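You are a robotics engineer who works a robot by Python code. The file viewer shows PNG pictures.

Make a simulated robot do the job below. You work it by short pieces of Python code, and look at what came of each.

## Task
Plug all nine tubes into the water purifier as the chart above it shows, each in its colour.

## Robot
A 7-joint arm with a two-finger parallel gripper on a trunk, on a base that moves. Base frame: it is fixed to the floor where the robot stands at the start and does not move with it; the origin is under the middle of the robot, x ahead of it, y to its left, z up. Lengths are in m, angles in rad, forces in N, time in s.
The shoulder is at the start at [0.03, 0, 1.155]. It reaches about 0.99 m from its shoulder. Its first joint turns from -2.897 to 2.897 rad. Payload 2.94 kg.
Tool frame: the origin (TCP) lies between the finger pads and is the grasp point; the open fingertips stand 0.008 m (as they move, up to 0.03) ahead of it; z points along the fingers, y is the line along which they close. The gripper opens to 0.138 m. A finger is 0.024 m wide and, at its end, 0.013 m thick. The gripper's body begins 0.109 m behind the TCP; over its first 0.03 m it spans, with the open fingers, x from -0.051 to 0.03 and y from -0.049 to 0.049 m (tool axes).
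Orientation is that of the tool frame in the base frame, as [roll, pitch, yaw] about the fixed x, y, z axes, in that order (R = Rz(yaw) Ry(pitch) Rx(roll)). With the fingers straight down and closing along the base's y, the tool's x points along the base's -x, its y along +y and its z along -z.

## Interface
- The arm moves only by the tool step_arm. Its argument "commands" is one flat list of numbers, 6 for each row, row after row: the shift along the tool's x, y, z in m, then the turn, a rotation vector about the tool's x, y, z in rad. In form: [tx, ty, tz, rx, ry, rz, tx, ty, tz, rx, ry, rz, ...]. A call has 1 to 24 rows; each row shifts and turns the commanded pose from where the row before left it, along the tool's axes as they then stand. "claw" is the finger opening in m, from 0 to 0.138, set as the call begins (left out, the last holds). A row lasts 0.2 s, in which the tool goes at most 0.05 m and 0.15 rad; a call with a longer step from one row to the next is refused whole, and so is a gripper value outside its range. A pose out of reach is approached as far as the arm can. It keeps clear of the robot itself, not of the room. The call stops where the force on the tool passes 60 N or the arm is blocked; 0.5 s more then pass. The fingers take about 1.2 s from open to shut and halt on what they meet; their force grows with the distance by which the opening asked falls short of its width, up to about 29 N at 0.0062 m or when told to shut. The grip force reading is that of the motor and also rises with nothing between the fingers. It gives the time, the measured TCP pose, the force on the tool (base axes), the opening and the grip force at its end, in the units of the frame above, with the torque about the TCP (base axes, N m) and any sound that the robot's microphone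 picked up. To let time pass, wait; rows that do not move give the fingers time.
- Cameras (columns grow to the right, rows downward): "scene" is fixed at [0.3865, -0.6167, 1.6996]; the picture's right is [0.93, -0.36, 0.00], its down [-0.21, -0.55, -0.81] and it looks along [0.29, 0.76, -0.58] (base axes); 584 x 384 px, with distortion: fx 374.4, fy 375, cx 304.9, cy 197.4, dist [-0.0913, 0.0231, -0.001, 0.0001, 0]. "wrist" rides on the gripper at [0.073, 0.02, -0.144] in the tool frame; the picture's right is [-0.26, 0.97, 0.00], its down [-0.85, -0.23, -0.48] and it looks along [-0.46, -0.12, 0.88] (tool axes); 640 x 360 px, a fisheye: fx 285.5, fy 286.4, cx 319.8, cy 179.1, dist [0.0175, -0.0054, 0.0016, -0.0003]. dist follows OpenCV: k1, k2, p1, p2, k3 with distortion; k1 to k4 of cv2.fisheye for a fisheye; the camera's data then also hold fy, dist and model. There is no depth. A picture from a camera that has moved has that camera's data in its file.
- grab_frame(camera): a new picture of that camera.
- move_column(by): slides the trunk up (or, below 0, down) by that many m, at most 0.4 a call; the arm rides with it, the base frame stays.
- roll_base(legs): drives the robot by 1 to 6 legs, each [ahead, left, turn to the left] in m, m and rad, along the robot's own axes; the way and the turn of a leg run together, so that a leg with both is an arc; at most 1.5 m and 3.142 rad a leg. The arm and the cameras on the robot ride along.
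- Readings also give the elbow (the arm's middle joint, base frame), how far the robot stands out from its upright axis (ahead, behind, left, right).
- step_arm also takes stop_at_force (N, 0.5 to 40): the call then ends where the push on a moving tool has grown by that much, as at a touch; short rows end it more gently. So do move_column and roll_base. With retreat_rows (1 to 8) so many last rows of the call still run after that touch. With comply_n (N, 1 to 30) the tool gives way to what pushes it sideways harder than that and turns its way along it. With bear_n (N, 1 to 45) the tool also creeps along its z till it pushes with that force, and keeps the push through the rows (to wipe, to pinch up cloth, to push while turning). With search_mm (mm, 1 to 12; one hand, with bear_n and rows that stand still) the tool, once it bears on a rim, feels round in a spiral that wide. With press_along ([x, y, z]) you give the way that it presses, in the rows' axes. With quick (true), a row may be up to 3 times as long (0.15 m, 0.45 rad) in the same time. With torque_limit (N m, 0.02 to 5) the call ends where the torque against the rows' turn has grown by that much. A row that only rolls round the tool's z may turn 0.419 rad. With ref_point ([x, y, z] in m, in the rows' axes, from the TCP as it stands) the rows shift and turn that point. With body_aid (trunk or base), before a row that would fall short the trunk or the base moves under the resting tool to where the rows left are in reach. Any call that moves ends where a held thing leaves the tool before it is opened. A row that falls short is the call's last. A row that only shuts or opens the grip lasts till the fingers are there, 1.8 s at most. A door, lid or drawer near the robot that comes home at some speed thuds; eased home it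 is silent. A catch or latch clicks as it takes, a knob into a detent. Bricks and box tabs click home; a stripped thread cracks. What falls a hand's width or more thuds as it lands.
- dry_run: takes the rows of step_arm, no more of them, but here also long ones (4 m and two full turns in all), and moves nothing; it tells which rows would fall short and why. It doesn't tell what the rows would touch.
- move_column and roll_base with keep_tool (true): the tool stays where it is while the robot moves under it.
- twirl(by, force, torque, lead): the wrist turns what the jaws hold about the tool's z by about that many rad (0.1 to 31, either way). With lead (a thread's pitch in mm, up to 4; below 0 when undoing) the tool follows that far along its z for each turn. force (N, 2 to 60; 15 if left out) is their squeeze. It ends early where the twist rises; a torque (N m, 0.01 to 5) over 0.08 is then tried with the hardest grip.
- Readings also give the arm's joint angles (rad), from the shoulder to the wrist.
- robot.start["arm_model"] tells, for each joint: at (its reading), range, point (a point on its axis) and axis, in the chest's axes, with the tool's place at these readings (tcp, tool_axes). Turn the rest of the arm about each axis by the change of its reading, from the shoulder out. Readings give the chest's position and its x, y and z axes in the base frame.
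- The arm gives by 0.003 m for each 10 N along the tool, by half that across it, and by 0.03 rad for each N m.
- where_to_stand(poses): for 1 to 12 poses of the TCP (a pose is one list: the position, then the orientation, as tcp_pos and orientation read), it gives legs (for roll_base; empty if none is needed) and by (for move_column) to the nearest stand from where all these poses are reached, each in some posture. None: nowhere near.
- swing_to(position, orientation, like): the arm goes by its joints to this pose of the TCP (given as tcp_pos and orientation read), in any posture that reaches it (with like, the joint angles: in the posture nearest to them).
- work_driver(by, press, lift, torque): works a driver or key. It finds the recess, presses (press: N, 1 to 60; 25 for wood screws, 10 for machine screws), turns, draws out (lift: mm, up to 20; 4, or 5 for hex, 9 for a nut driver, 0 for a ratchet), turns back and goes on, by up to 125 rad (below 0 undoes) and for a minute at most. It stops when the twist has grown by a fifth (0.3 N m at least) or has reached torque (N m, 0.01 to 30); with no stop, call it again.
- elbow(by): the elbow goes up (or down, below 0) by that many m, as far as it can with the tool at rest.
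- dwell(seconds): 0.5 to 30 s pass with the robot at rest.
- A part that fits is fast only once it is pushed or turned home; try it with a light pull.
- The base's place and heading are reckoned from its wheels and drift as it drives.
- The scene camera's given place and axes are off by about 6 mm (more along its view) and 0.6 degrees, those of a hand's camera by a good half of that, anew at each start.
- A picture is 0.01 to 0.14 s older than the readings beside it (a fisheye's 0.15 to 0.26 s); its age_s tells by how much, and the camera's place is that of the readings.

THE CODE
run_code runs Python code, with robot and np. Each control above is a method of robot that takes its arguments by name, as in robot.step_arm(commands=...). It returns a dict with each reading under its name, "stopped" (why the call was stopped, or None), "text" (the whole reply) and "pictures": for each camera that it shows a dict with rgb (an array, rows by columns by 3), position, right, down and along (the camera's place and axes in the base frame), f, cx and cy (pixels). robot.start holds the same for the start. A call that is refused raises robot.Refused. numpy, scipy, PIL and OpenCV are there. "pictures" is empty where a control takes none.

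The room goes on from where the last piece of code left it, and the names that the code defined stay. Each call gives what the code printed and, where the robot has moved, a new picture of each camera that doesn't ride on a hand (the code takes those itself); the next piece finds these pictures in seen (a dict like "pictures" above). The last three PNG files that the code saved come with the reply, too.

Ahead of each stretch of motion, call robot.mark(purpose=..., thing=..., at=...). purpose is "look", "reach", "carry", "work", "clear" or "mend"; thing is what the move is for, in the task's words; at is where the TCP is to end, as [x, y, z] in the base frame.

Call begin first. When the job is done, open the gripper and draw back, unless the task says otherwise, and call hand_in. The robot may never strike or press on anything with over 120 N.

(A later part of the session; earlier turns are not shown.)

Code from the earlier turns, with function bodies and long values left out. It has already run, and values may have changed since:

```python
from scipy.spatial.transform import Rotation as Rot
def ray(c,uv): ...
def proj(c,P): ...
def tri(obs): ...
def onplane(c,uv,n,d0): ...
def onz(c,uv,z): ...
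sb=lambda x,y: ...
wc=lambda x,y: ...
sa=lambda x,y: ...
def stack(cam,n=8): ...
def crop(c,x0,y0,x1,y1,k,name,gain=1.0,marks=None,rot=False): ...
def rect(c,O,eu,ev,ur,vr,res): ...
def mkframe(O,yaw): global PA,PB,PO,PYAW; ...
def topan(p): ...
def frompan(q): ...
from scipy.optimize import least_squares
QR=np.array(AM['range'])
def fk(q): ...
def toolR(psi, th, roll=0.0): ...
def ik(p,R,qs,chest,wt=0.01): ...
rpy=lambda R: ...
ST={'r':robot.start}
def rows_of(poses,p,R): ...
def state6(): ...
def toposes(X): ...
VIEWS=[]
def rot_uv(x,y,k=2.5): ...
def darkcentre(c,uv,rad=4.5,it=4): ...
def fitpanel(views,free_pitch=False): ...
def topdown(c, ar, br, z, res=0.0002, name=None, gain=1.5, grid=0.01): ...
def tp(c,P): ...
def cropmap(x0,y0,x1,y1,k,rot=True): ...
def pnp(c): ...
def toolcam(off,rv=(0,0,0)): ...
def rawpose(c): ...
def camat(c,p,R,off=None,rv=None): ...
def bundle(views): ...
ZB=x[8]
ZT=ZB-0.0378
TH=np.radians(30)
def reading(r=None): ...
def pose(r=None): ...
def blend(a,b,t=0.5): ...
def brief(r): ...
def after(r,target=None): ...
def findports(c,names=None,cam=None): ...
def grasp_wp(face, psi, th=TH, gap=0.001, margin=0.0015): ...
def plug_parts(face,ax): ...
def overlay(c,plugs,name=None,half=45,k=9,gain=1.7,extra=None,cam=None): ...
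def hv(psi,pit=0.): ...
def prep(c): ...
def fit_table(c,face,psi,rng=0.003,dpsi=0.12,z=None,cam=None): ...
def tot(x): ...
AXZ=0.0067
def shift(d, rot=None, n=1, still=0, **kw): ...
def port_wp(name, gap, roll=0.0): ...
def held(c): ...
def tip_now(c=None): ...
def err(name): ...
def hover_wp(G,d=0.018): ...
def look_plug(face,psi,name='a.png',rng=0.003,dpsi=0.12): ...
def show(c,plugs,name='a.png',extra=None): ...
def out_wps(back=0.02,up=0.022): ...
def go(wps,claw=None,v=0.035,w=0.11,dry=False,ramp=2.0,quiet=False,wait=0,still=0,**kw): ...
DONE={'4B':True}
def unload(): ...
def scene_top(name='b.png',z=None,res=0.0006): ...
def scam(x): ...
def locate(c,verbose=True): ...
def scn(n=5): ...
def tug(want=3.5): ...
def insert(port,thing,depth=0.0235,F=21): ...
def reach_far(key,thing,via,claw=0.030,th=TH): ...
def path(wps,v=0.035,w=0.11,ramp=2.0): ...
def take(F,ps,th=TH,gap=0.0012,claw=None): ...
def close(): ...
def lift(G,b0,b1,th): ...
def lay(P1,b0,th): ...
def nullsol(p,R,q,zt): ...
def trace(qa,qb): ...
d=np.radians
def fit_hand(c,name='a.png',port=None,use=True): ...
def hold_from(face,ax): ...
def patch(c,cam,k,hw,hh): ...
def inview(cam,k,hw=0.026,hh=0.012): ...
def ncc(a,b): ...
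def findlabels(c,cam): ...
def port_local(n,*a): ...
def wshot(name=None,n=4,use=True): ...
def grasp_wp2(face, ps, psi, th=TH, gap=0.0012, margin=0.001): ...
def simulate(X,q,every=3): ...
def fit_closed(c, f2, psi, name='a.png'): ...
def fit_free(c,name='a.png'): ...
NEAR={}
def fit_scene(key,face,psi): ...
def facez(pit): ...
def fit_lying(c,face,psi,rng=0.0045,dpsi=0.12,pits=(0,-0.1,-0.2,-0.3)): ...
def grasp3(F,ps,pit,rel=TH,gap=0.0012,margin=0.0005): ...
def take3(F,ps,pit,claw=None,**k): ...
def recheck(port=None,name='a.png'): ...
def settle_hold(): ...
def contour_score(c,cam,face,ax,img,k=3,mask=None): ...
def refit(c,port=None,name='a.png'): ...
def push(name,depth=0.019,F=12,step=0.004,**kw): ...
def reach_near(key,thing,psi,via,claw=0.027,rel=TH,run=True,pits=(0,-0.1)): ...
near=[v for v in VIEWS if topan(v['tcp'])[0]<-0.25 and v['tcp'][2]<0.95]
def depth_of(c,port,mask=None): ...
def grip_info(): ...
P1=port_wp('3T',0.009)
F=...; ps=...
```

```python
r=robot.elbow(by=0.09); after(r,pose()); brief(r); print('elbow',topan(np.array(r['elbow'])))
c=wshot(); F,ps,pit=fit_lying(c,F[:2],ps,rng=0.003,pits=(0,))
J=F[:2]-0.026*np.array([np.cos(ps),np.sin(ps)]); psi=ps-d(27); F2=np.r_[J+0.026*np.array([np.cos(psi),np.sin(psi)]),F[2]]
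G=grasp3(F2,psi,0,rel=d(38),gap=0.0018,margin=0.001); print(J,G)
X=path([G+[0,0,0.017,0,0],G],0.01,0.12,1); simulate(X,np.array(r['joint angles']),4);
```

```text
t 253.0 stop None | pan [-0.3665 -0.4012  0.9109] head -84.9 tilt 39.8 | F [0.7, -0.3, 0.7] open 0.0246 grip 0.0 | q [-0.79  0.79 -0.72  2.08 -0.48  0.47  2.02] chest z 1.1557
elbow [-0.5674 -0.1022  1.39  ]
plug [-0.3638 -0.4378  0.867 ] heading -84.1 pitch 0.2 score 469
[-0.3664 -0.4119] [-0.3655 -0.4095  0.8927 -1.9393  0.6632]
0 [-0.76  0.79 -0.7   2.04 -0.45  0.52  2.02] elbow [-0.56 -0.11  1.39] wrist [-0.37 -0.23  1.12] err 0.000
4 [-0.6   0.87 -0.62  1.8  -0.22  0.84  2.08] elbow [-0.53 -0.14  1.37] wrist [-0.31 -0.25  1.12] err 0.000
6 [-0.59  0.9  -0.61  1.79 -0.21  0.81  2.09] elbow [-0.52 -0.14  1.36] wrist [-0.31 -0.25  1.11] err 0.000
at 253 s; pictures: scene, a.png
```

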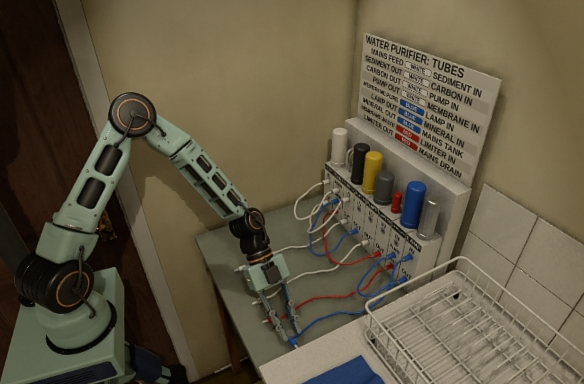

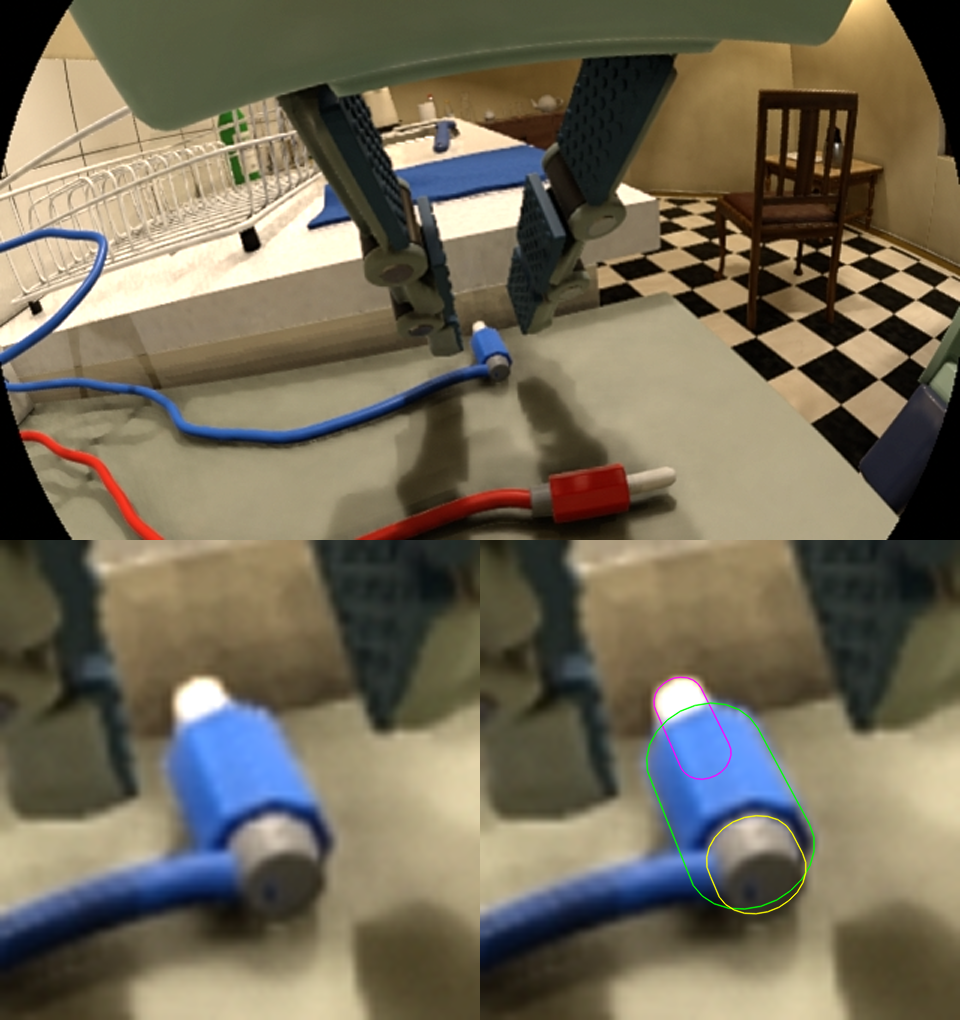

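```python
robot.mark(purpose='reach',thing='free end of the blue tube from LAMP OUT',at=frompan(G[:3]).tolist())
r=go([G+[0,0,0.016,0.03,0],G],v=0.01,w=0.12,ramp=1.0,claw=0.043)
r=robot.step_arm(commands=[0]*12,claw=0.019); after(r,pose()); brief(r)
c=wshot(); F,ps,pit=fit_lying(c,F2[:2],psi+0.12,rng=0.0045,dpsi=0.24,pits=(0,))
topdown(c['cam'],(-0.41,-0.31),(-0.47,-0.37),ZT+0.006,res=0.0002,name='b.png');
```

```text
t 254.4 stop None | pan [-0.3664 -0.4101  0.8929] head -111.0 tilt 37.9 | F [0.0, 0.7, 0.3] open 0.043 grip 0.1 | q [-0.59  0.9  -0.61  1.79 -0.2   0.81  2.08] chest z 1.1557
t 255.4 stop None | pan [-0.3666 -0.41    0.8931] head -110.9 tilt 37.9 | F [0.3, 0.3, -0.2] open 0.019 grip 0.1 | q [-0.6   0.9  -0.61  1.79 -0.2   0.81  2.08] chest z 1.1557
    mean force: [0.02, -0.31, 0.0]
plug [-0.3732 -0.4351  0.8669] heading -104.4 pitch -4.7 score 422
at 255 s; pictures: scene, a.png, b.png
```

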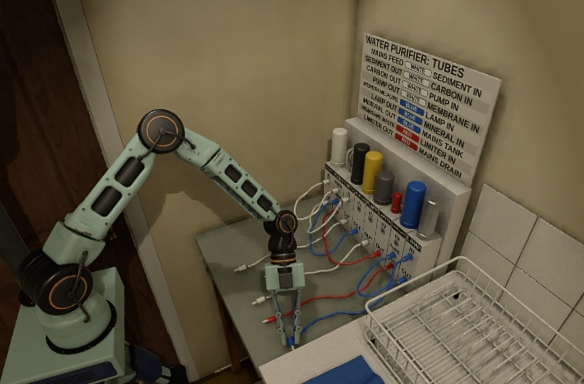

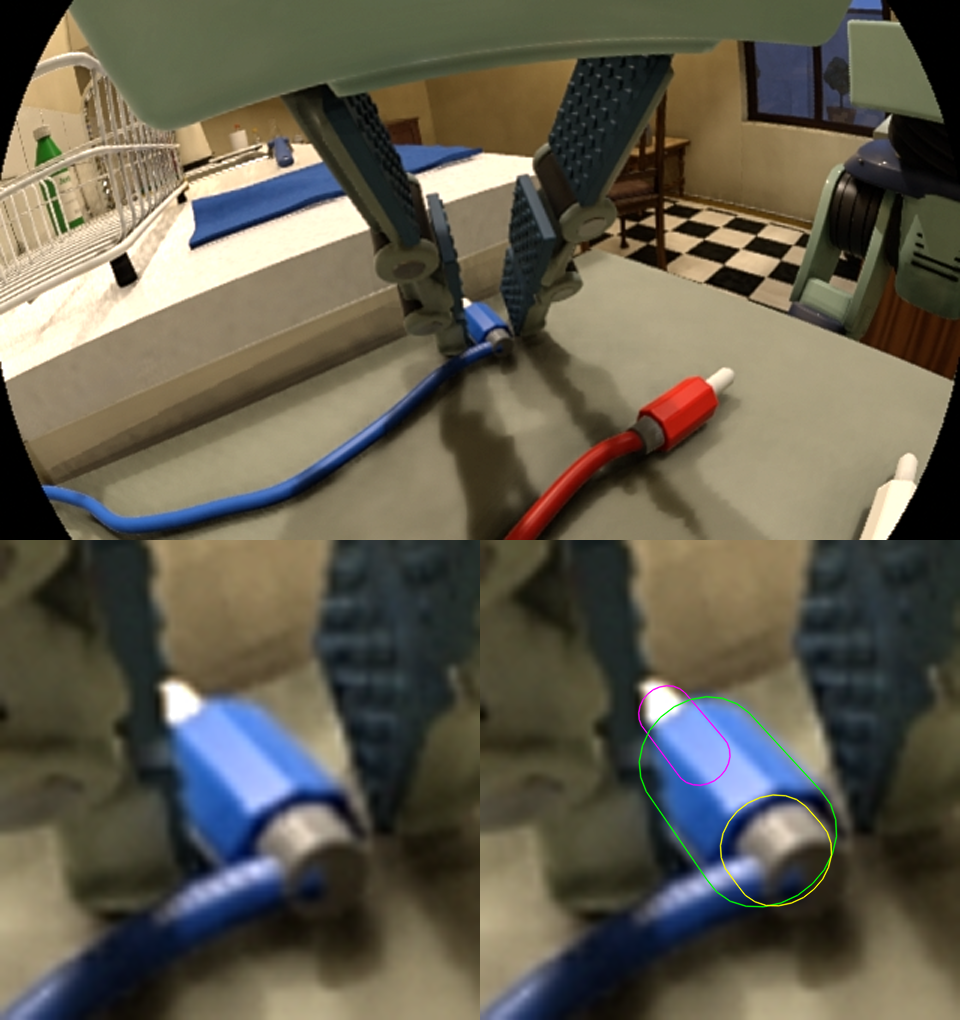

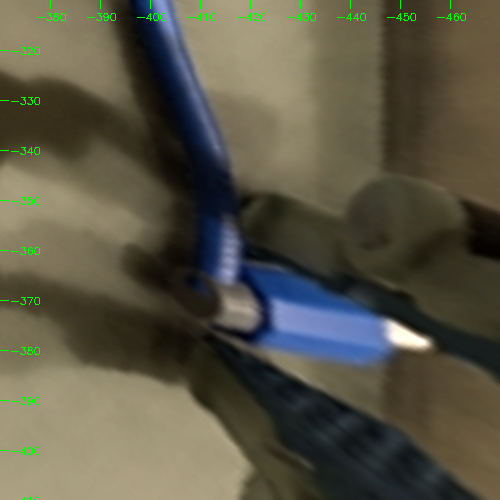

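```python
mid=np.array([-0.3712,-0.4205]); psi=d(-106); F2=np.r_[mid+0.0155*np.array([np.cos(psi),np.sin(psi)]),ZT+AXZ]
G=grasp3(F2,psi,0,rel=d(38),gap=0.0016,margin=0.0016); print(G-state6()[:5])
r=go([G],v=0.01,w=0.12,ramp=0); hold_from(frompan(F2),hv(psi,0))
r=robot.step_arm(commands=[0]*12,claw=0.0); after(r,pose()); brief(r)
c=recheck(); grip_info()
```

```text
[-0.0009  0.0026 -0.0006  0.0864  0.0016]
t 256.0 stop None | pan [-0.3671 -0.4074  0.8914] head -105.8 tilt 37.9 | F [0.3, 0.8, -0.1] open 0.019 grip 0.1 | q [-0.63  0.88 -0.62  1.85 -0.24  0.74  2.05] chest z 1.1557
in hand [-0.0077  0.      0.0377] plug pitch in hand 37.9
t 257.3 stop None | pan [-0.3668 -0.4075  0.8915] head -105.8 tilt 37.9 | F [-0.8, -0.5, 0.1] open 0.0153 grip 28.9 | q [-0.63  0.88 -0.62  1.85 -0.24  0.74  2.05] chest z 1.1557
    mean force: [-0.25, 0.03, 0.04]
up -0.8 pitch -0.3 along -1.7 yaw 0.8 side -0.2 score 302
pad corner below axis 4.9 mm, behind face 18.8 mm; front corner behind face -0.0 mm
at 257 s; pictures: scene, a.png
```

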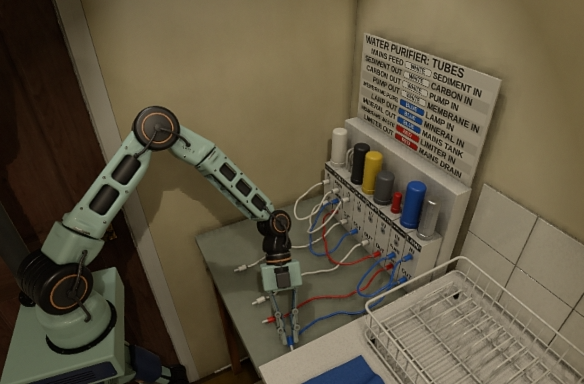

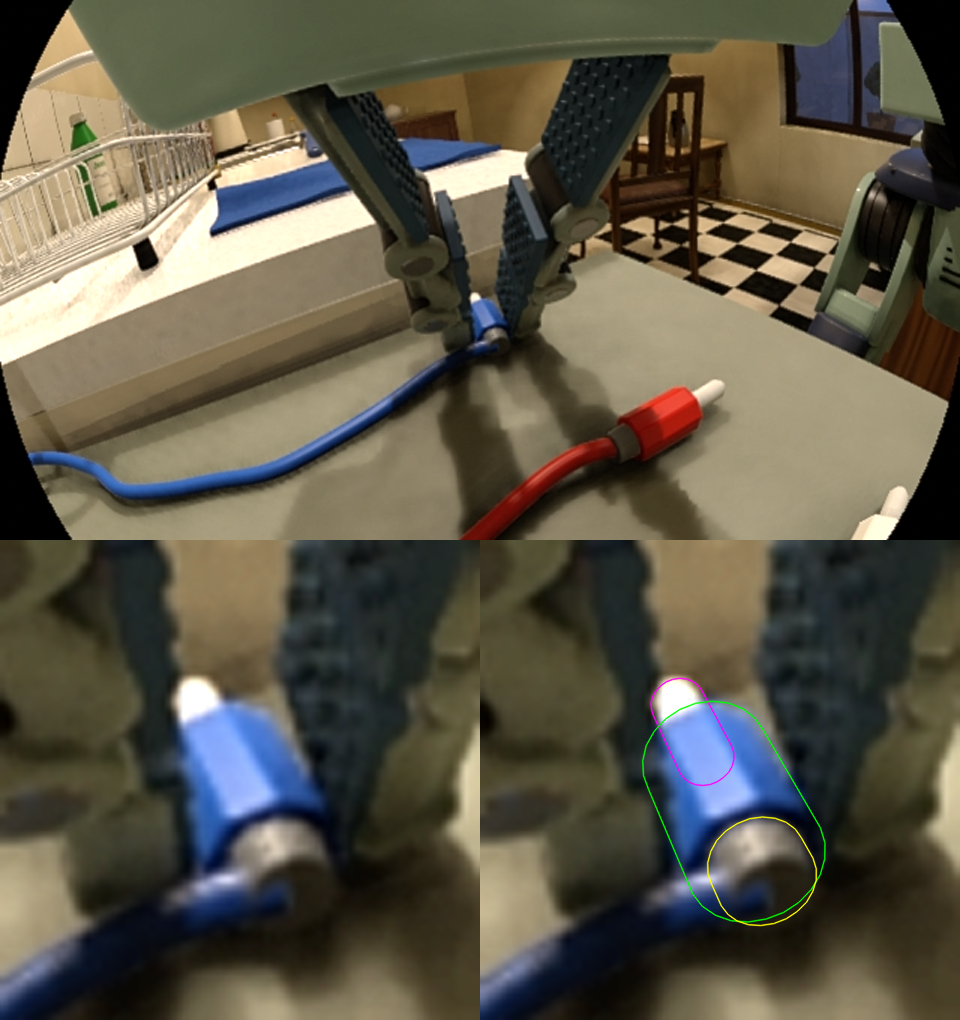

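```python
ST['face0'],ST['ax0']=ST['face'].copy(),ST['ax'].copy(); P1=port_wp('4T',0.009); print(P1); s=state6()
W=[s+[0.004,0.014,0.022,0,0,0],(-0.325,-0.35,0.975,d(-95),d(38)),(-0.245,-0.275,1.03,d(-65),d(38)),(-0.14,-0.2,1.045,d(-22),d(38)),P1+[-0.012,0,0.006,-0.02,0,0],P1]
X=path(W,0.035,0.13,2); q=simulate(X,np.array(ST['r']['joint angles']),3)
```

```text
[-0.0527 -0.1797  1.0138 -0.0147  0.6679  0.    ]
0 [-0.64  0.86 -0.63  1.85 -0.24  0.77  2.05] elbow [-0.54 -0.13  1.37] wrist [-0.32 -0.24  1.12] err 0.000
3 [-0.75  0.72 -0.63  1.8  -0.32  0.88  1.98] elbow [-0.58 -0.12  1.41] wrist [-0.31 -0.19  1.19] err 0.000
6 [-0.82  0.63 -0.59  1.75 -0.45  0.83  1.79] elbow [-0.61 -0.12  1.43] wrist [-0.31 -0.13  1.24] err 0.000
9 [-0.79  0.58 -0.51  1.74 -0.55  0.66  1.55] elbow [-0.61 -0.13  1.44] wrist [-0.32 -0.12  1.25] err 0.000
12 [-0.64  0.56 -0.35  1.7  -0.57  0.47  1.21] elbow [-0.6  -0.16  1.44] wrist [-0.31 -0.13  1.26] err 0.000
15 [-0.28  0.67  0.02  1.52 -0.52  0.34  0.69] elbow [-0.55 -0.22  1.42] wrist [-0.25 -0.17  1.24] err 0.000
17 [-0.18  0.77  0.14  1.39 -0.51  0.36  0.54] elbow [-0.53 -0.24  1.39] wrist [-0.22 -0.18  1.23] err 0.000
at 257 s; pictures: none, as the robot has not moved
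```

```python
robot.mark(purpose='carry',thing='blue tube to MINERAL IN',at=frompan(P1[:3]).tolist())
r=go(W,v=0.035,w=0.13,still=2); print('elbow',topan(np.array(r['elbow'])))
c=recheck('4T'); grip_info(); crop(scn(3),200,130,460,364,3,'b.png',1.5);
```

```text
t 261.4 stop None | pan [-0.0518 -0.179   1.0125] head -1.3 tilt 38.6 | F [-0.2, 0.0, -0.8] open 0.0149 grip 28.9 | q [-0.21  0.77  0.1   1.4  -0.49  0.35  0.55] chest z 1.156
    mean force: [0.53, -0.08, -0.2]
elbow [-0.5286 -0.2275  1.394 ]
located by 18 ports, shift mm [0.7 0.4 0. ] deg [-0.08  0.17  0.01] rms px 0.08
up -0.2 pitch 1.0 along -0.2 yaw 0.4 side 0.3 score 321
tip rel. port mm [-8.2519  0.739  -0.5783] plug axis off deg [0.0341 1.1019]
pad corner below axis 4.6 mm, behind face 18.7 mm; front corner behind face -0.4 mm
at 261 s; pictures: scene, a.png, b.png
```

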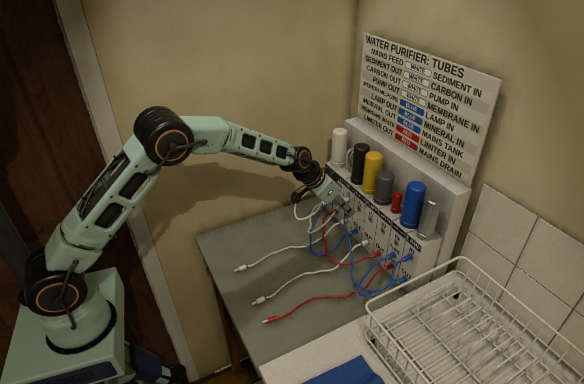

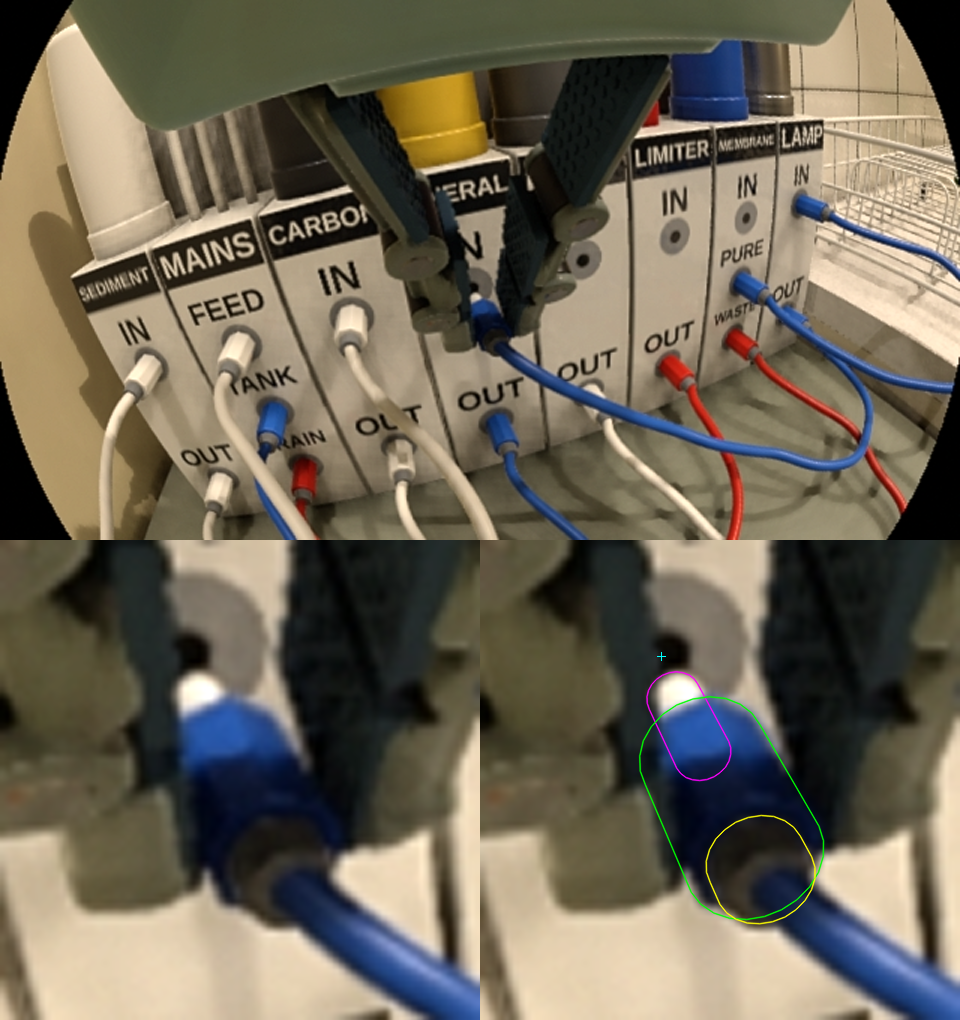

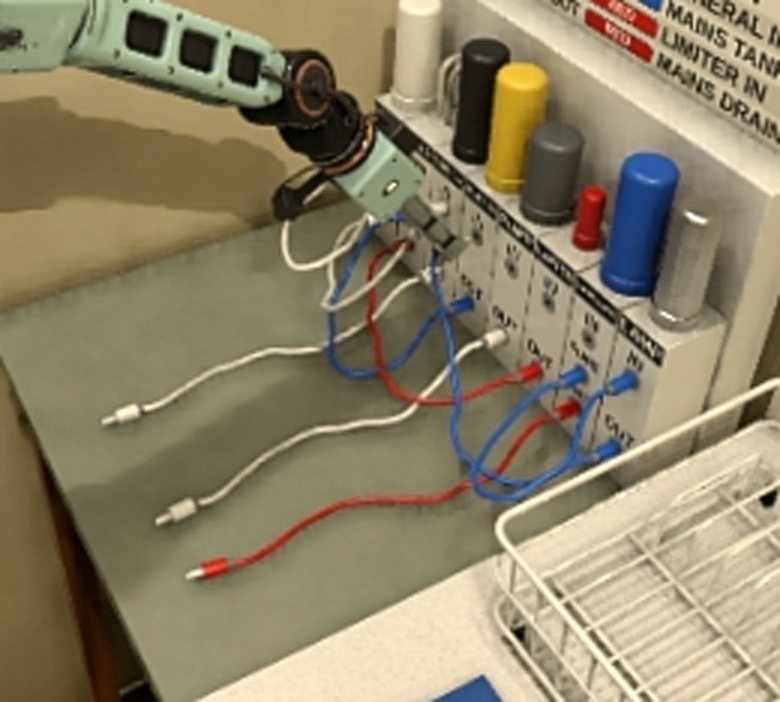

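```python
ok=insert('4T','blue tube into MINERAL IN',depth=0.0245,F=20)
c=wshot(); p,R=pose(); print('front corner',topan(p+R@[-0.012,0,0.0295]),{k:depth_of(c,k) for k in ('4T','3T','4B')})
```

```text
t 264.0 stop stopped in row 9: the force on the tool changed by as much as was asked; the commanded pose now lies on the row's line, as far along as the tool got | pan [-0.0303 -0.1808  1.0143] head -0.6 tilt 37.0 | F [-5.3, 0.8, 0.8] open 0.0149 grip 28.3 | q [-0.16  0.84  0.18  1.24 -0.46  0.45  0.45] chest z 1.156
    stopped in row 9: the force on the tool changed by as much as was asked; the commanded pose now lies on the row's line, as far along as the tool got
tip rel. port mm [12.6373 -0.4804 -0.0951]
located by 16 ports, shift mm [ 0.7  0.3 -0.1] deg [-0.03 -0.01 -0.04] rms px 0.08
front corner [-0.0017 -0.1806  0.9984] {'4T': (np.float64(-1.25), 227), '3T': (np.float64(0.5), 286), '4B': (np.float64(-1.0), 208)}
at 264 s; pictures: scene
```

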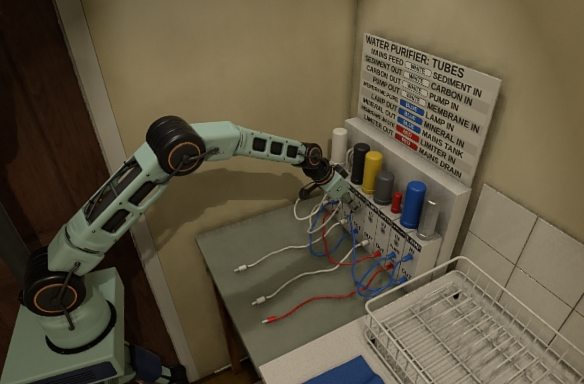

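```python
def second_hold(port,thing,back=0.0045):
    p,R=reading(); Fa=np.array(ST['r']['contact_force'])@PA; ease=float(np.clip(-Fa*0.0004,0,0.004))
    robot.mark(purpose='work',thing=thing,at=(p-PA*back).tolist())
    rows=[np.r_[R.T@(-PA*ease),0,0,0],np.r_[R.T@(-PA*back),0,0,0],np.zeros(6),np.zeros(6)]
    r=robot.step_arm(commands=np.array([rows[0]]).ravel().tolist()); r=robot.step_arm(commands=np.array([np.zeros(6)]+rows[1:]).ravel().tolist(),claw=0.021); after(r); brief(r)
    c=wshot(); p,R=pose(); dp,_=depth_of(c,port); corner=topan(p+R@[-0.012,0,0.0295]); print('plug face at',dp,'mm; corner',corner)
    face=frompan(port_local(port)+[dp*1e-3,0,ZB]); show(c,[(face,PA)])
    if dp<-7: return False
    low=topan(p+R@[0.012,0,0.0295]); tgt=topan(face)
    r=shift([min(0,tgt[0]-0.0025-corner[0]),tgt[1]-low[1],tgt[2]-0.006-low[2]],n=1); hold_from(face,PA)
    r=robot.step_arm(commands=[0]*6,claw=0.0); after(r,pose()); print(r['opening'],r['contact_force'])
    r=shift([0.0095-dp*1e-3,0,0],n=4,stop_at_force=23); ST['est']=reading(); DONE[port]='snap' in r['text']
    if DONE[port]: tug()
    return DONE[port]
ok=second_hold('4T','blue tube into MINERAL IN'); print(ok)
```

```text
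t 265.6 stop None | pan [-0.033  -0.1798  1.0146] head -0.8 tilt 37.3 | F [-0.3, -0.7, -0.1] open 0.0209 grip 0.1 | q [-0.17  0.83  0.16  1.28 -0.46  0.43  0.48] chest z 1.1559
    mean force: [-0.07, 0.15, -0.24]
located by 16 ports, shift mm [0.2 1.  0.5] deg [-0.08 -0.1   0.04] rms px 0.09
plug face at -1.5 mm; corner [-0.0059 -0.1794  0.9987]
t 266.1 stop None | pan [-0.035  -0.1797  1.0112] head -0.9 tilt 37.4 | F [-1.0, 0.4, -0.1] open 0.0209 grip 0.0 | q [-0.17  0.83  0.15  1.28 -0.46  0.43  0.48] chest z 1.1559
in hand [-0.0114  0.      0.0389] plug pitch in hand 37.4
0.0147 [0.3, 0.8, 1.0]
t 268.0 stop None | pan [-0.0308 -0.1793  1.0121] head -0.8 tilt 36.3 | F [-20.2, -1.3, 1.6] open 0.0147 grip 28.7 | q [-0.16  0.85  0.18  1.23 -0.45  0.48  0.45] chest z 1.1559
    heard: snap
t 268.7 stop None | pan [-0.0304 -0.1793  1.0111] head -0.5 tilt 37.9 | F [7.8, 3.8, 1.4] open 0.0147 grip 29.1 | q [-0.17  0.82  0.16  1.29 -0.46  0.41  0.47] chest z 1.1552
pull 8.2 N after 13.0 mm asked, hand moved -0.3 mm
True
at 269 s; pictures: scene, a.png
```

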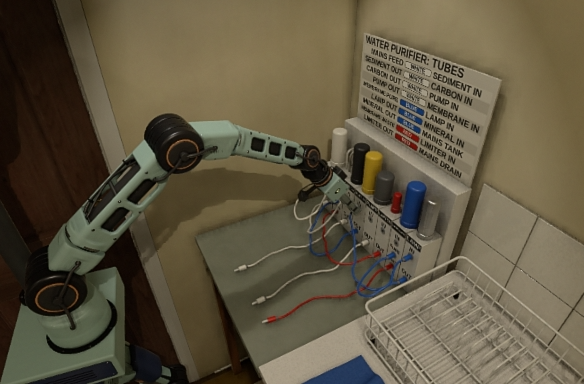

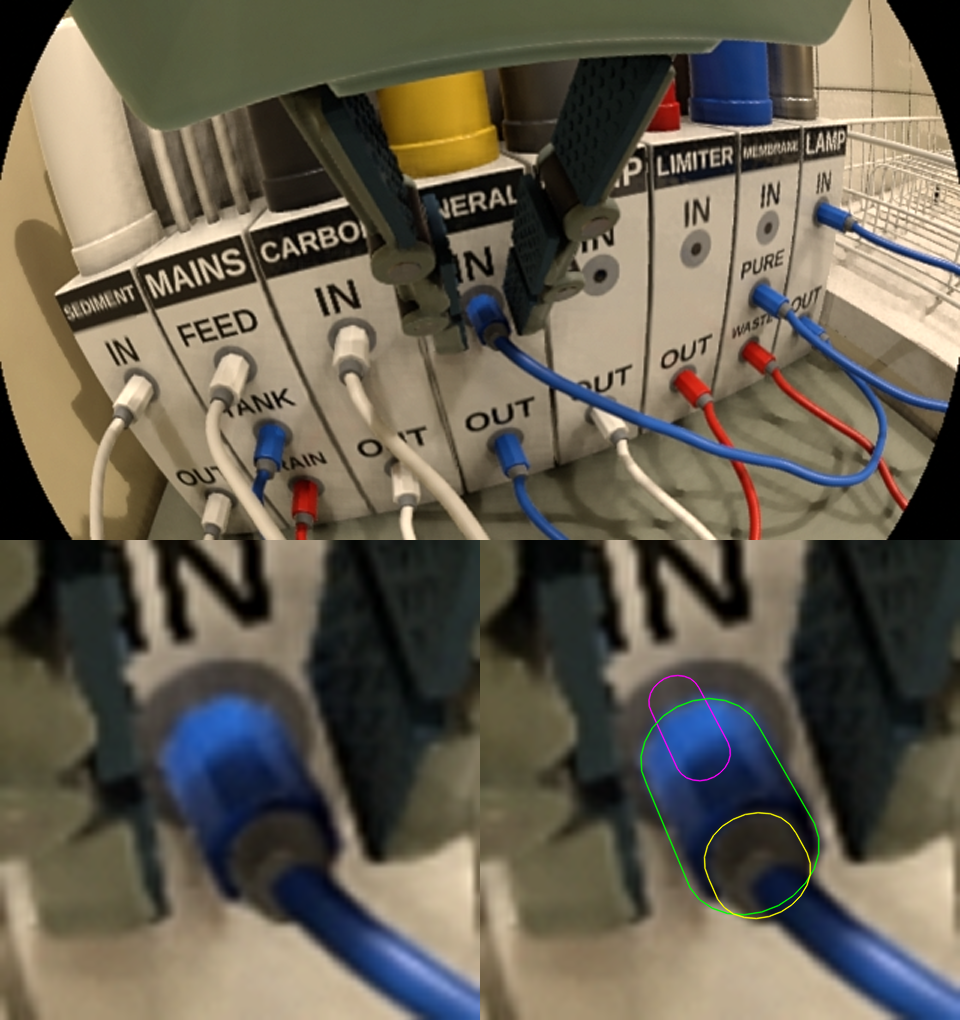

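```python
def elbowmax(X):
    q=np.array(ST['r']['joint angles']); ch=np.array(ST['r']['chest position']); lo=QR[:,0].copy(); lo[0]=-1.88; m_=-9; em=0
    for p,R in toposes(X):
        def f(z):
            a,B,_=fk(z); return np.r_[(a+ch-p)*30,Rot.from_matrix(B@R.T).as_rotvec()*6,0.05*(z-q)]
        r=least_squares(f,np.clip(q,lo+1e-3,QR[:,1]-1e-3),bounds=(lo,QR[:,1])); q=r.x; m_=max(m_,topan(fk(q)[2][3]+ch)[1]); em=max(em,np.linalg.norm(r.fun[:6]))
    print('elbow at most b=%.3f, end q'%m_,q.round(2),'err %.3f'%em); return m_
def reach_near(key,thing,psi,via,claw=0.027,rel=TH,pits=(0,-0.1)):
    F,ps=NEAR[key]; G=grasp3(F,psi,0,rel,margin=0.002); W=out_wps(0.025,0.03)+via+[hover_wp(G,0.02)]
    w=0.145
    while len(path(W,0.042,w,2.0))>21: w+=0.005
    X=go(W,v=0.042,w=w,dry=True)
    if elbowmax(X)>-0.035: return None,None,None
    robot.mark(purpose='reach',thing=thing,at=frompan(G[:3]).tolist())
    r=go(W,claw=claw,wait=1,v=0.042,w=w,still=2,quick=bool(w>0.146)); print('elbow',topan(np.array(r['elbow'])))
    c=wshot(); return fit_lying(c,F[:2],psi,pits=pits)
sc_=scn(6)
for k,v in {'W4':((-0.392,-0.126),d(180)),'W2':((-0.392,-0.266),d(181)),'R1':((-0.391,-0.337),d(174))}.items(): fit_scene(k,*v)
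NEAR['W4']=(np.array([-0.394,-0.126,ZT+AXZ]),d(180))
F,ps,pit=reach_near('W4','free end of the white tube from CARBON OUT',d(-179),[(-0.17,-0.195,1.07,d(-35),d(30)),(-0.29,-0.17,1.03,d(-115),d(27)),(-0.342,-0.13,0.96,d(-169),TH)])
```

```text
W4 [-0.3921 -0.1253  0.867 ] 180.9 175
W2 [-0.392  -0.2658  0.867 ] 184.5 213
R1 [-0.3901 -0.3366  0.867 ] 171.5 227
21 rows; every row is in reach
elbow at most b=-0.096, end q [-0.71  0.98 -0.58  1.39  0.51  1.46  3.  ] err 0.000
t 274.8 stop None | pan [-0.3634 -0.126   0.9175] head -179.5 tilt 30.7 | F [-0.6, 0.6, 0.6] open 0.0267 grip 0.1 | q [-0.75  1.   -0.65  1.39  0.56  1.5   2.98] chest z 1.1549
    mean force: [-0.03, 0.02, 0.17]
elbow [-0.5258 -0.0857  1.3259]
plug [-0.3969 -0.1266  0.867 ] heading -181.6 pitch -2.2 score 414
at 275 s; pictures: scene, a.png
```

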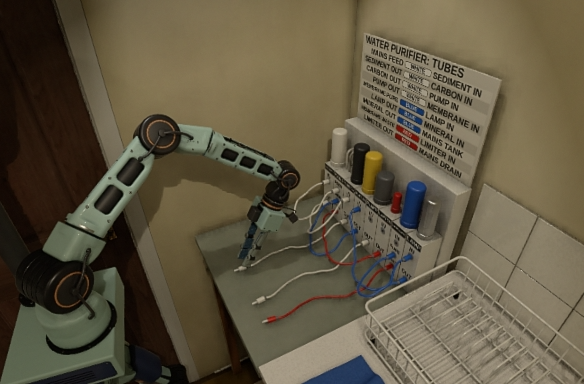

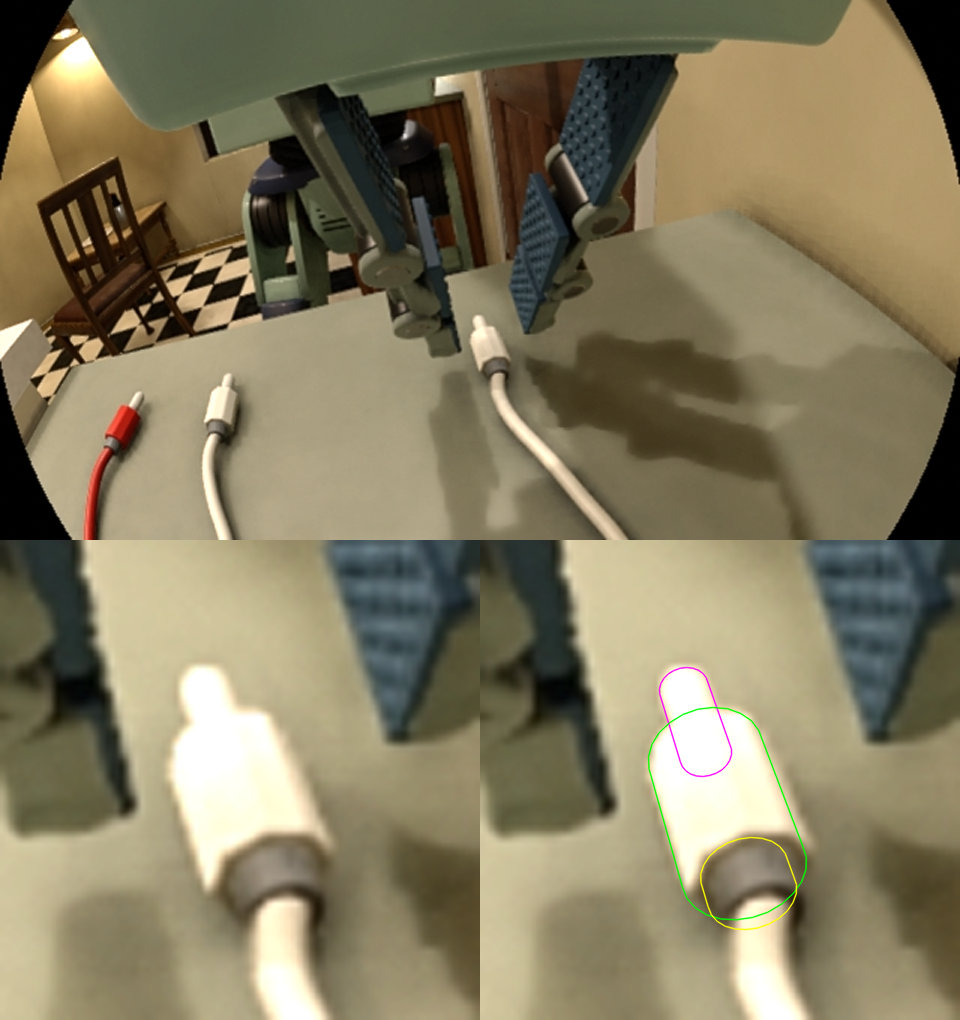

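```python
def carry(port,thing,via,rot):
    P1=port_wp(port,0.009); W=via+[P1+[-0.012,0.001*rot,0.008,0.03*rot,0,0],P1]; w=0.145
    while len(path(W,0.04,w,2.0))>22: w+=0.005
    if elbowmax(path(W,0.04,w,2.0))>-0.035: return None
    robot.mark(purpose='carry',thing=thing,at=frompan(P1[:3]).tolist())
    r=go(W,v=0.04,w=w,still=2,quick=bool(w>0.146)); c=recheck(port); grip_info(); return c
G,ok=take3(F,d(-180.5),-0.02,margin=0.0025,gap=0.001)
if ok:
    settle_hold(); grip_info()
    c=carry('5T','white tube to PUMP IN',[(-0.335,-0.135,0.95,d(-166),d(29)),(-0.24,-0.205,1.025,d(-105),d(29)),(-0.135,-0.238,1.045,d(-38),d(30))],-1)
```

```text
t 275.7 stop None | pan [-0.3683 -0.1252  0.892 ] head -180.4 tilt 28.7 | F [0.7, -0.5, 3.3] open 0.0267 grip 0.2 | q [-0.76  1.01 -0.65  1.45  0.59  1.4   2.96] chest z 1.155
in hand [-0.0121  0.      0.0357] plug pitch in hand 29.9
closed 0.0148 29.2 [0.2, -0.2, 2.8]
up 0.3 pitch 0.7 along -0.4 yaw 0.1 side -0.1 score 300
pad corner below axis 6.9 mm, behind face 23.7 mm; front corner behind face 2.8 mm
elbow at most b=-0.083, end q [-0.1   0.83  0.1   1.21 -0.14  0.61  0.11] err 0.000
t 281.9 stop None | pan [-0.0513 -0.2403  1.0117] head -0.3 tilt 29.6 | F [0.0, 0.5, -0.7] open 0.0148 grip 28.5 | q [-0.11  0.82  0.09  1.22 -0.14  0.59  0.11] chest z 1.1549
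    mean force: [0.04, 0.36, -0.29]
located by 15 ports, shift mm [ 0.4 -0.  -0.4] deg [-0.07  0.14 -0.12] rms px 0.10
up 0.1 pitch 1.6 along -0.7 yaw -1.1 side 0.1 score 327
tip rel. port mm [-8.8692 -1.0702  0.1698] plug axis off deg [-1.1667  1.7949]
pad corner below axis 6.9 mm, behind face 23.2 mm; front corner behind face 1.9 mm
at 282 s; pictures: scene, a.png
```

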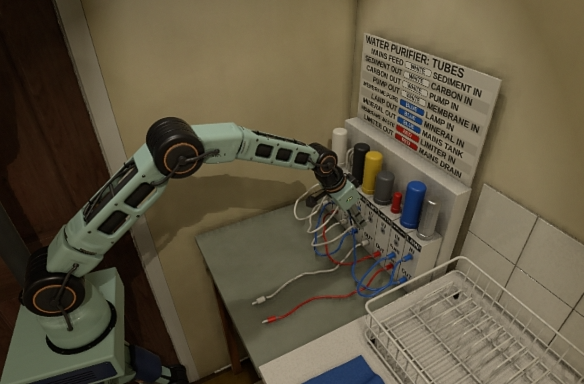

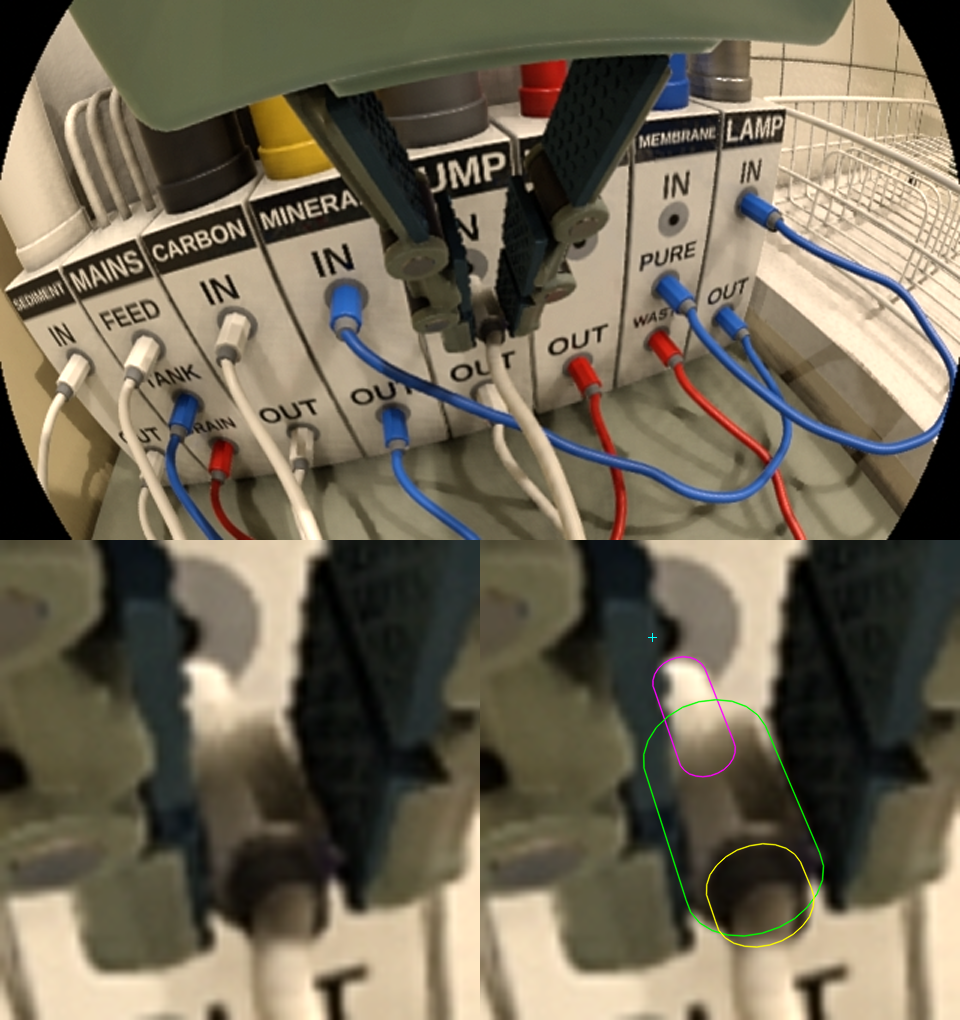

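```python
NEAR['R1']=(np.array([-0.393,-0.3366,ZT+AXZ]),d(173))
if insert('5T','white tube into PUMP IN',depth=0.0245,F=22):
    F,ps,pit=reach_near('R1','free end of the red tube from MEMBRANE WASTE',d(173),[(-0.17,-0.25,1.07,d(35),d(29)),(-0.29,-0.285,1.04,d(112),d(27)),(-0.342,-0.333,0.96,d(163),TH)])
```

```text
t 284.0 stop None | pan [-0.0261 -0.239   1.0136] head 0.6 tilt 27.0 | F [-16.5, -4.4, 1.5] open 0.0148 grip 28.6 | q [-0.1   0.94  0.11  0.98 -0.13  0.76  0.07] chest z 1.1543
    heard: snap
tip rel. port mm [15.8482  0.8308  0.2879]
t 284.7 stop None | pan [-0.027  -0.2395  1.0142] head 0.5 tilt 28.5 | F [8.7, -0.7, -2.7] open 0.0148 grip 28.2 | q [-0.1   0.9   0.1   1.05 -0.13  0.69  0.08] chest z 1.1549
pull 8.5 N after 11.2 mm asked, hand moved 0.9 mm
21 rows; every row is in reach
elbow at most b=-0.259, end q [ 0.56  1.08  0.86  1.42 -0.65  1.52 -2.73] err 0.000
t 290.8 stop None | pan [-0.3578 -0.3404  0.917 ] head -186.9 tilt 30.6 | F [0.1, -1.0, 0.6] open 0.0276 grip 0.0 | q [ 0.55  1.09  0.87  1.39 -0.65  1.55 -2.74] chest z 1.156
    mean force: [-0.33, -0.15, 0.16]
elbow [-0.5283 -0.4413  1.3029]
plug [-0.3945 -0.3344  0.867 ] heading 172.7 pitch -0.4 score 504
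at 291 s; pictures: scene, a.png
```

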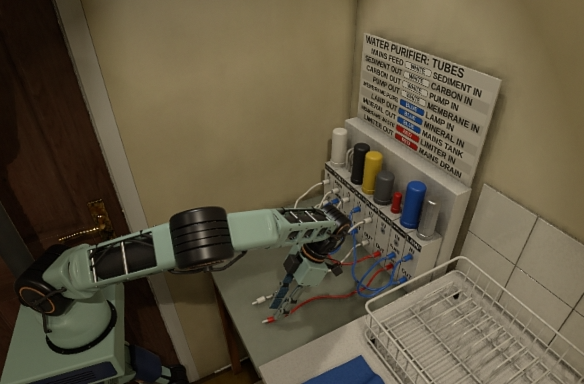

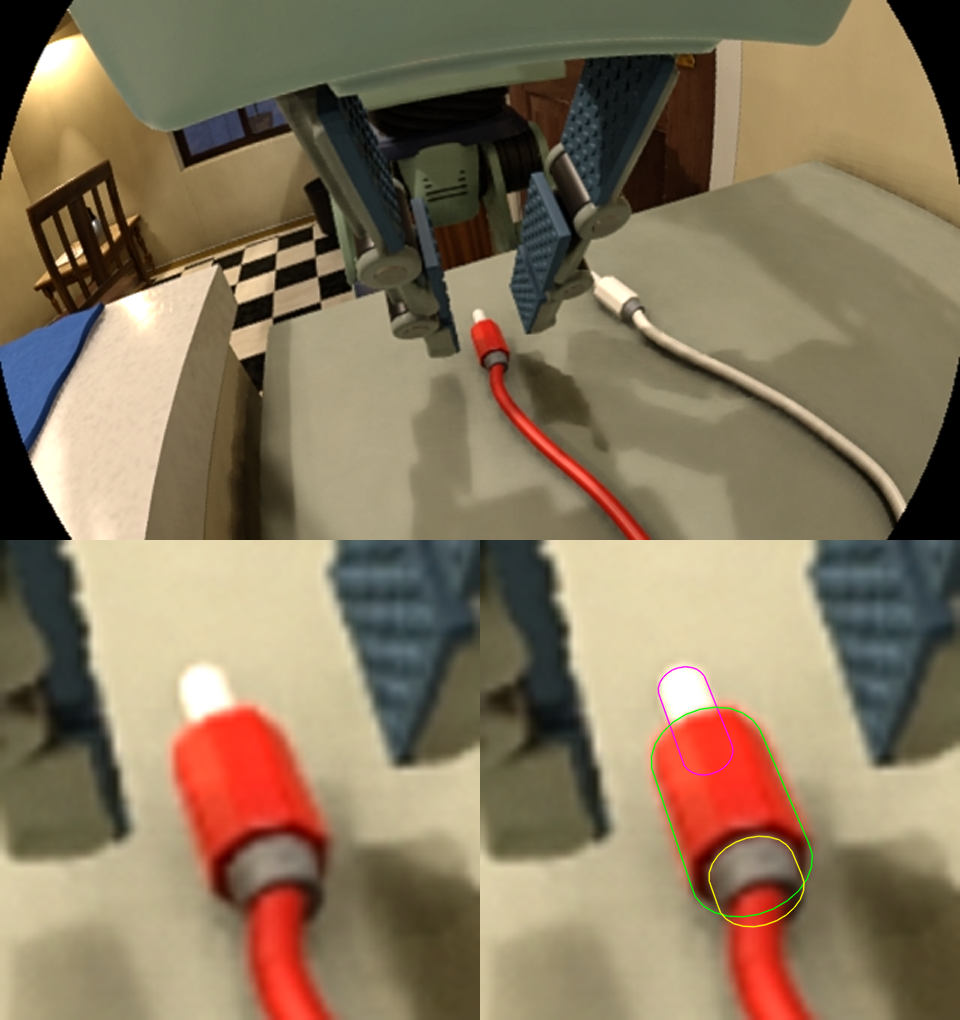

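```python
G,ok=take3(F,ps,pit,margin=0.0025,gap=0.0016)
if ok:
    settle_hold(); grip_info()
    c=carry('6T','red tube to LIMITER IN',[(-0.335,-0.332,0.95,d(160),d(29)),(-0.24,-0.28,1.025,d(100),d(29)),(-0.135,-0.285,1.048,d(36),d(30))],1)
```

```text
t 291.7 stop None | pan [-0.3692 -0.3397  0.8949] head -187.4 tilt 29.7 | F [-1.1, 1.0, 0.1] open 0.0276 grip 0.0 | q [ 0.57  1.1   0.86  1.46 -0.67  1.48 -2.72] chest z 1.156
in hand [-0.0097  0.      0.0368] plug pitch in hand 30.1
closed 0.0149 29.4 [0.2, 0.8, 0.4]
up -0.1 pitch -0.8 along -0.9 yaw -0.1 side 0.1 score 331
pad corner below axis 4.5 mm, behind face 21.5 mm; front corner behind face 0.9 mm
elbow at most b=-0.288, end q [ 0.    0.81  0.1   1.24 -0.05  0.56 -0.05] err 0.000
t 297.7 stop None | pan [-0.0511 -0.2978  1.0114] head -0.1 tilt 31.4 | F [-0.2, 0.7, -0.1] open 0.0149 grip 29.1 | q [-0.01  0.81  0.08  1.25 -0.04  0.54 -0.06] chest z 1.1561
    mean force: [0.29, -0.17, -0.31]
located by 12 ports, shift mm [ 0.5 -0.1 -0.8] deg [-0.12  0.1  -0.1 ] rms px 0.08
up -0.3 pitch 0.7 along -0.4 yaw 0.7 side -0.3 score 332
tip rel. port mm [-9.5477  1.7419 -2.77  ] plug axis off deg [0.6948 1.081 ]
pad corner below axis 4.1 mm, behind face 21.2 mm; front corner behind face 0.4 mm
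at 300 s; pictures: scene, a.png
```

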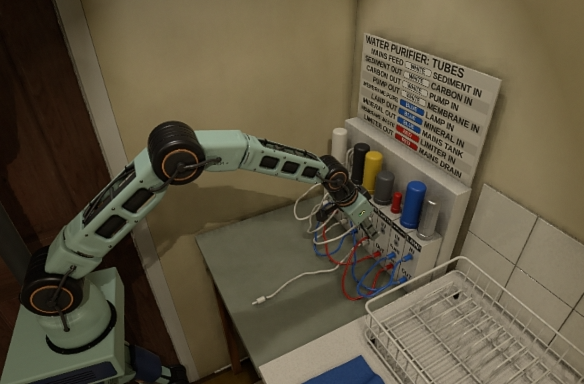

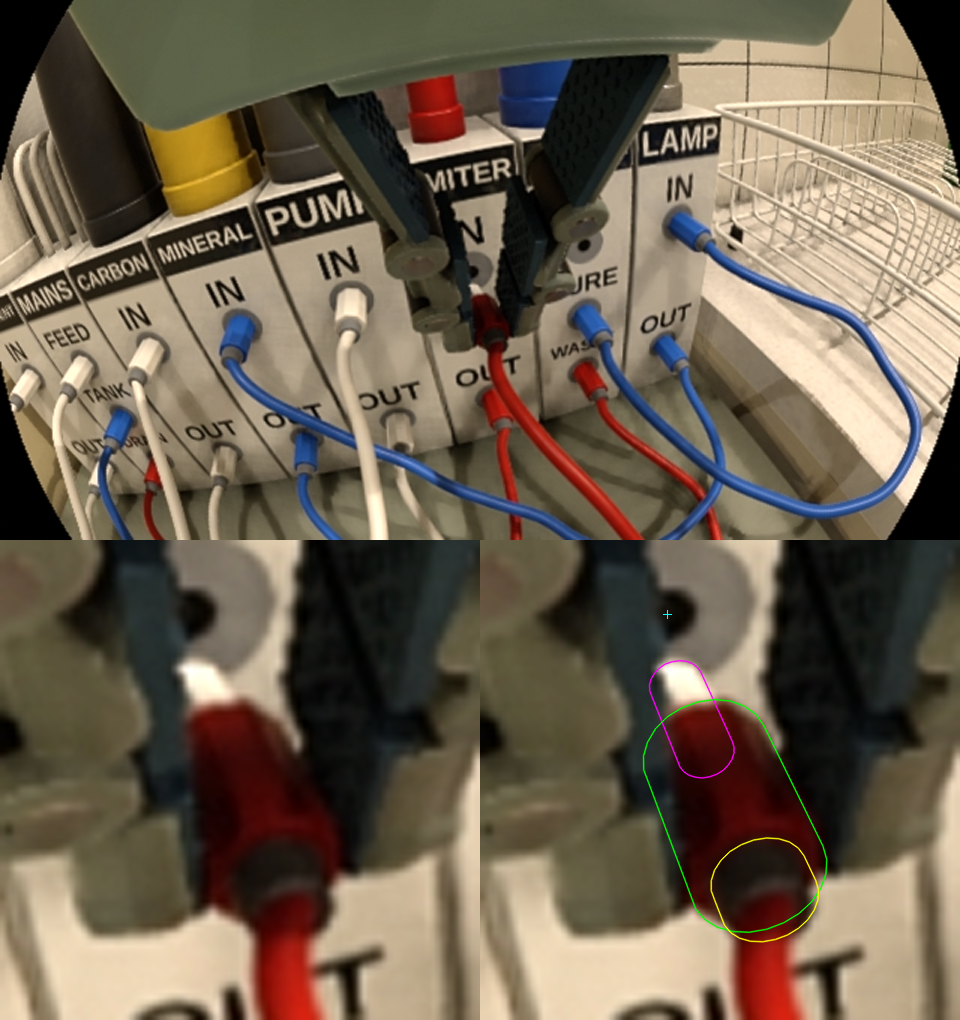

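```python
ok=insert('6T','red tube into LIMITER IN',depth=0.0245,F=22)
if not ok:
    e=err('6T'); print(e)
    if e[0]>0.0105: ok=second_hold('6T','red tube into LIMITER IN')
print(ok)
```

```text
t 302.4 stop None | pan [-0.0264 -0.3     1.0164] head -0.1 tilt 28.9 | F [-19.2, -1.6, 1.0] open 0.0149 grip 28.7 | q [-0.03  0.92  0.08  1.02 -0.04  0.7  -0.05] chest z 1.1547
    heard: snap
tip rel. port mm [14.5311  0.0829 -0.0004]
t 303.1 stop None | pan [-0.0262 -0.2991  1.0162] head -0.3 tilt 30.4 | F [4.6, 1.1, -1.6] open 0.0149 grip 28.2 | q [-0.02  0.89  0.08  1.09 -0.04  0.64 -0.05] chest z 1.1557
pull 4.7 N after 12.5 mm asked, hand moved -0.2 mm
True
at 303 s; pictures: scene
```

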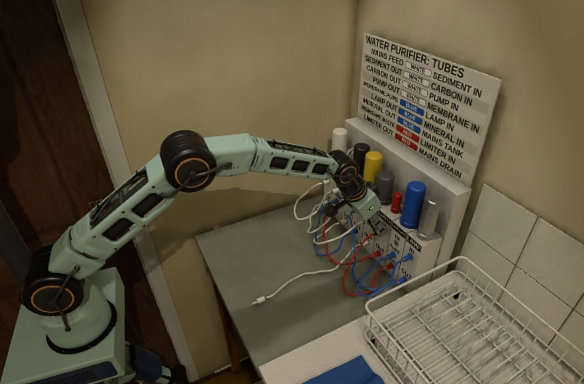

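```python
sc_=scn(6); fit_scene('W2',(-0.392,-0.266),d(182)); NEAR['W2']=(NEAR['W2'][0]+[-0.002,0,0],d(182))
F,ps,pit=reach_near('W2','free end of the white tube from PUMP OUT',d(-178),[(-0.17,-0.30,1.07,d(-35),d(29)),(-0.29,-0.285,1.04,d(-114),d(27)),(-0.342,-0.267,0.96,d(-168),TH)])
```

```text
W2 [-0.3914 -0.2658  0.867 ] 184.5 197
21 rows; every row is in reach
elbow at most b=-0.125, end q [-0.57  1.   -0.72  1.46  0.49  1.43  2.71] err 0.000
t 309.2 stop None | pan [-0.3612 -0.2658  0.9159] head -178.1 tilt 30.4 | F [0.4, 0.4, 0.8] open 0.0277 grip 0.0 | q [-0.57  1.   -0.72  1.46  0.49  1.44  2.71] chest z 1.1552
    mean force: [0.4, 0.16, -0.5]
elbow [-0.5064 -0.1391  1.3265]
plug [-0.3942 -0.2657  0.867 ] heading -176.2 pitch -3.2 score 383
at 309 s; pictures: scene, a.png
```

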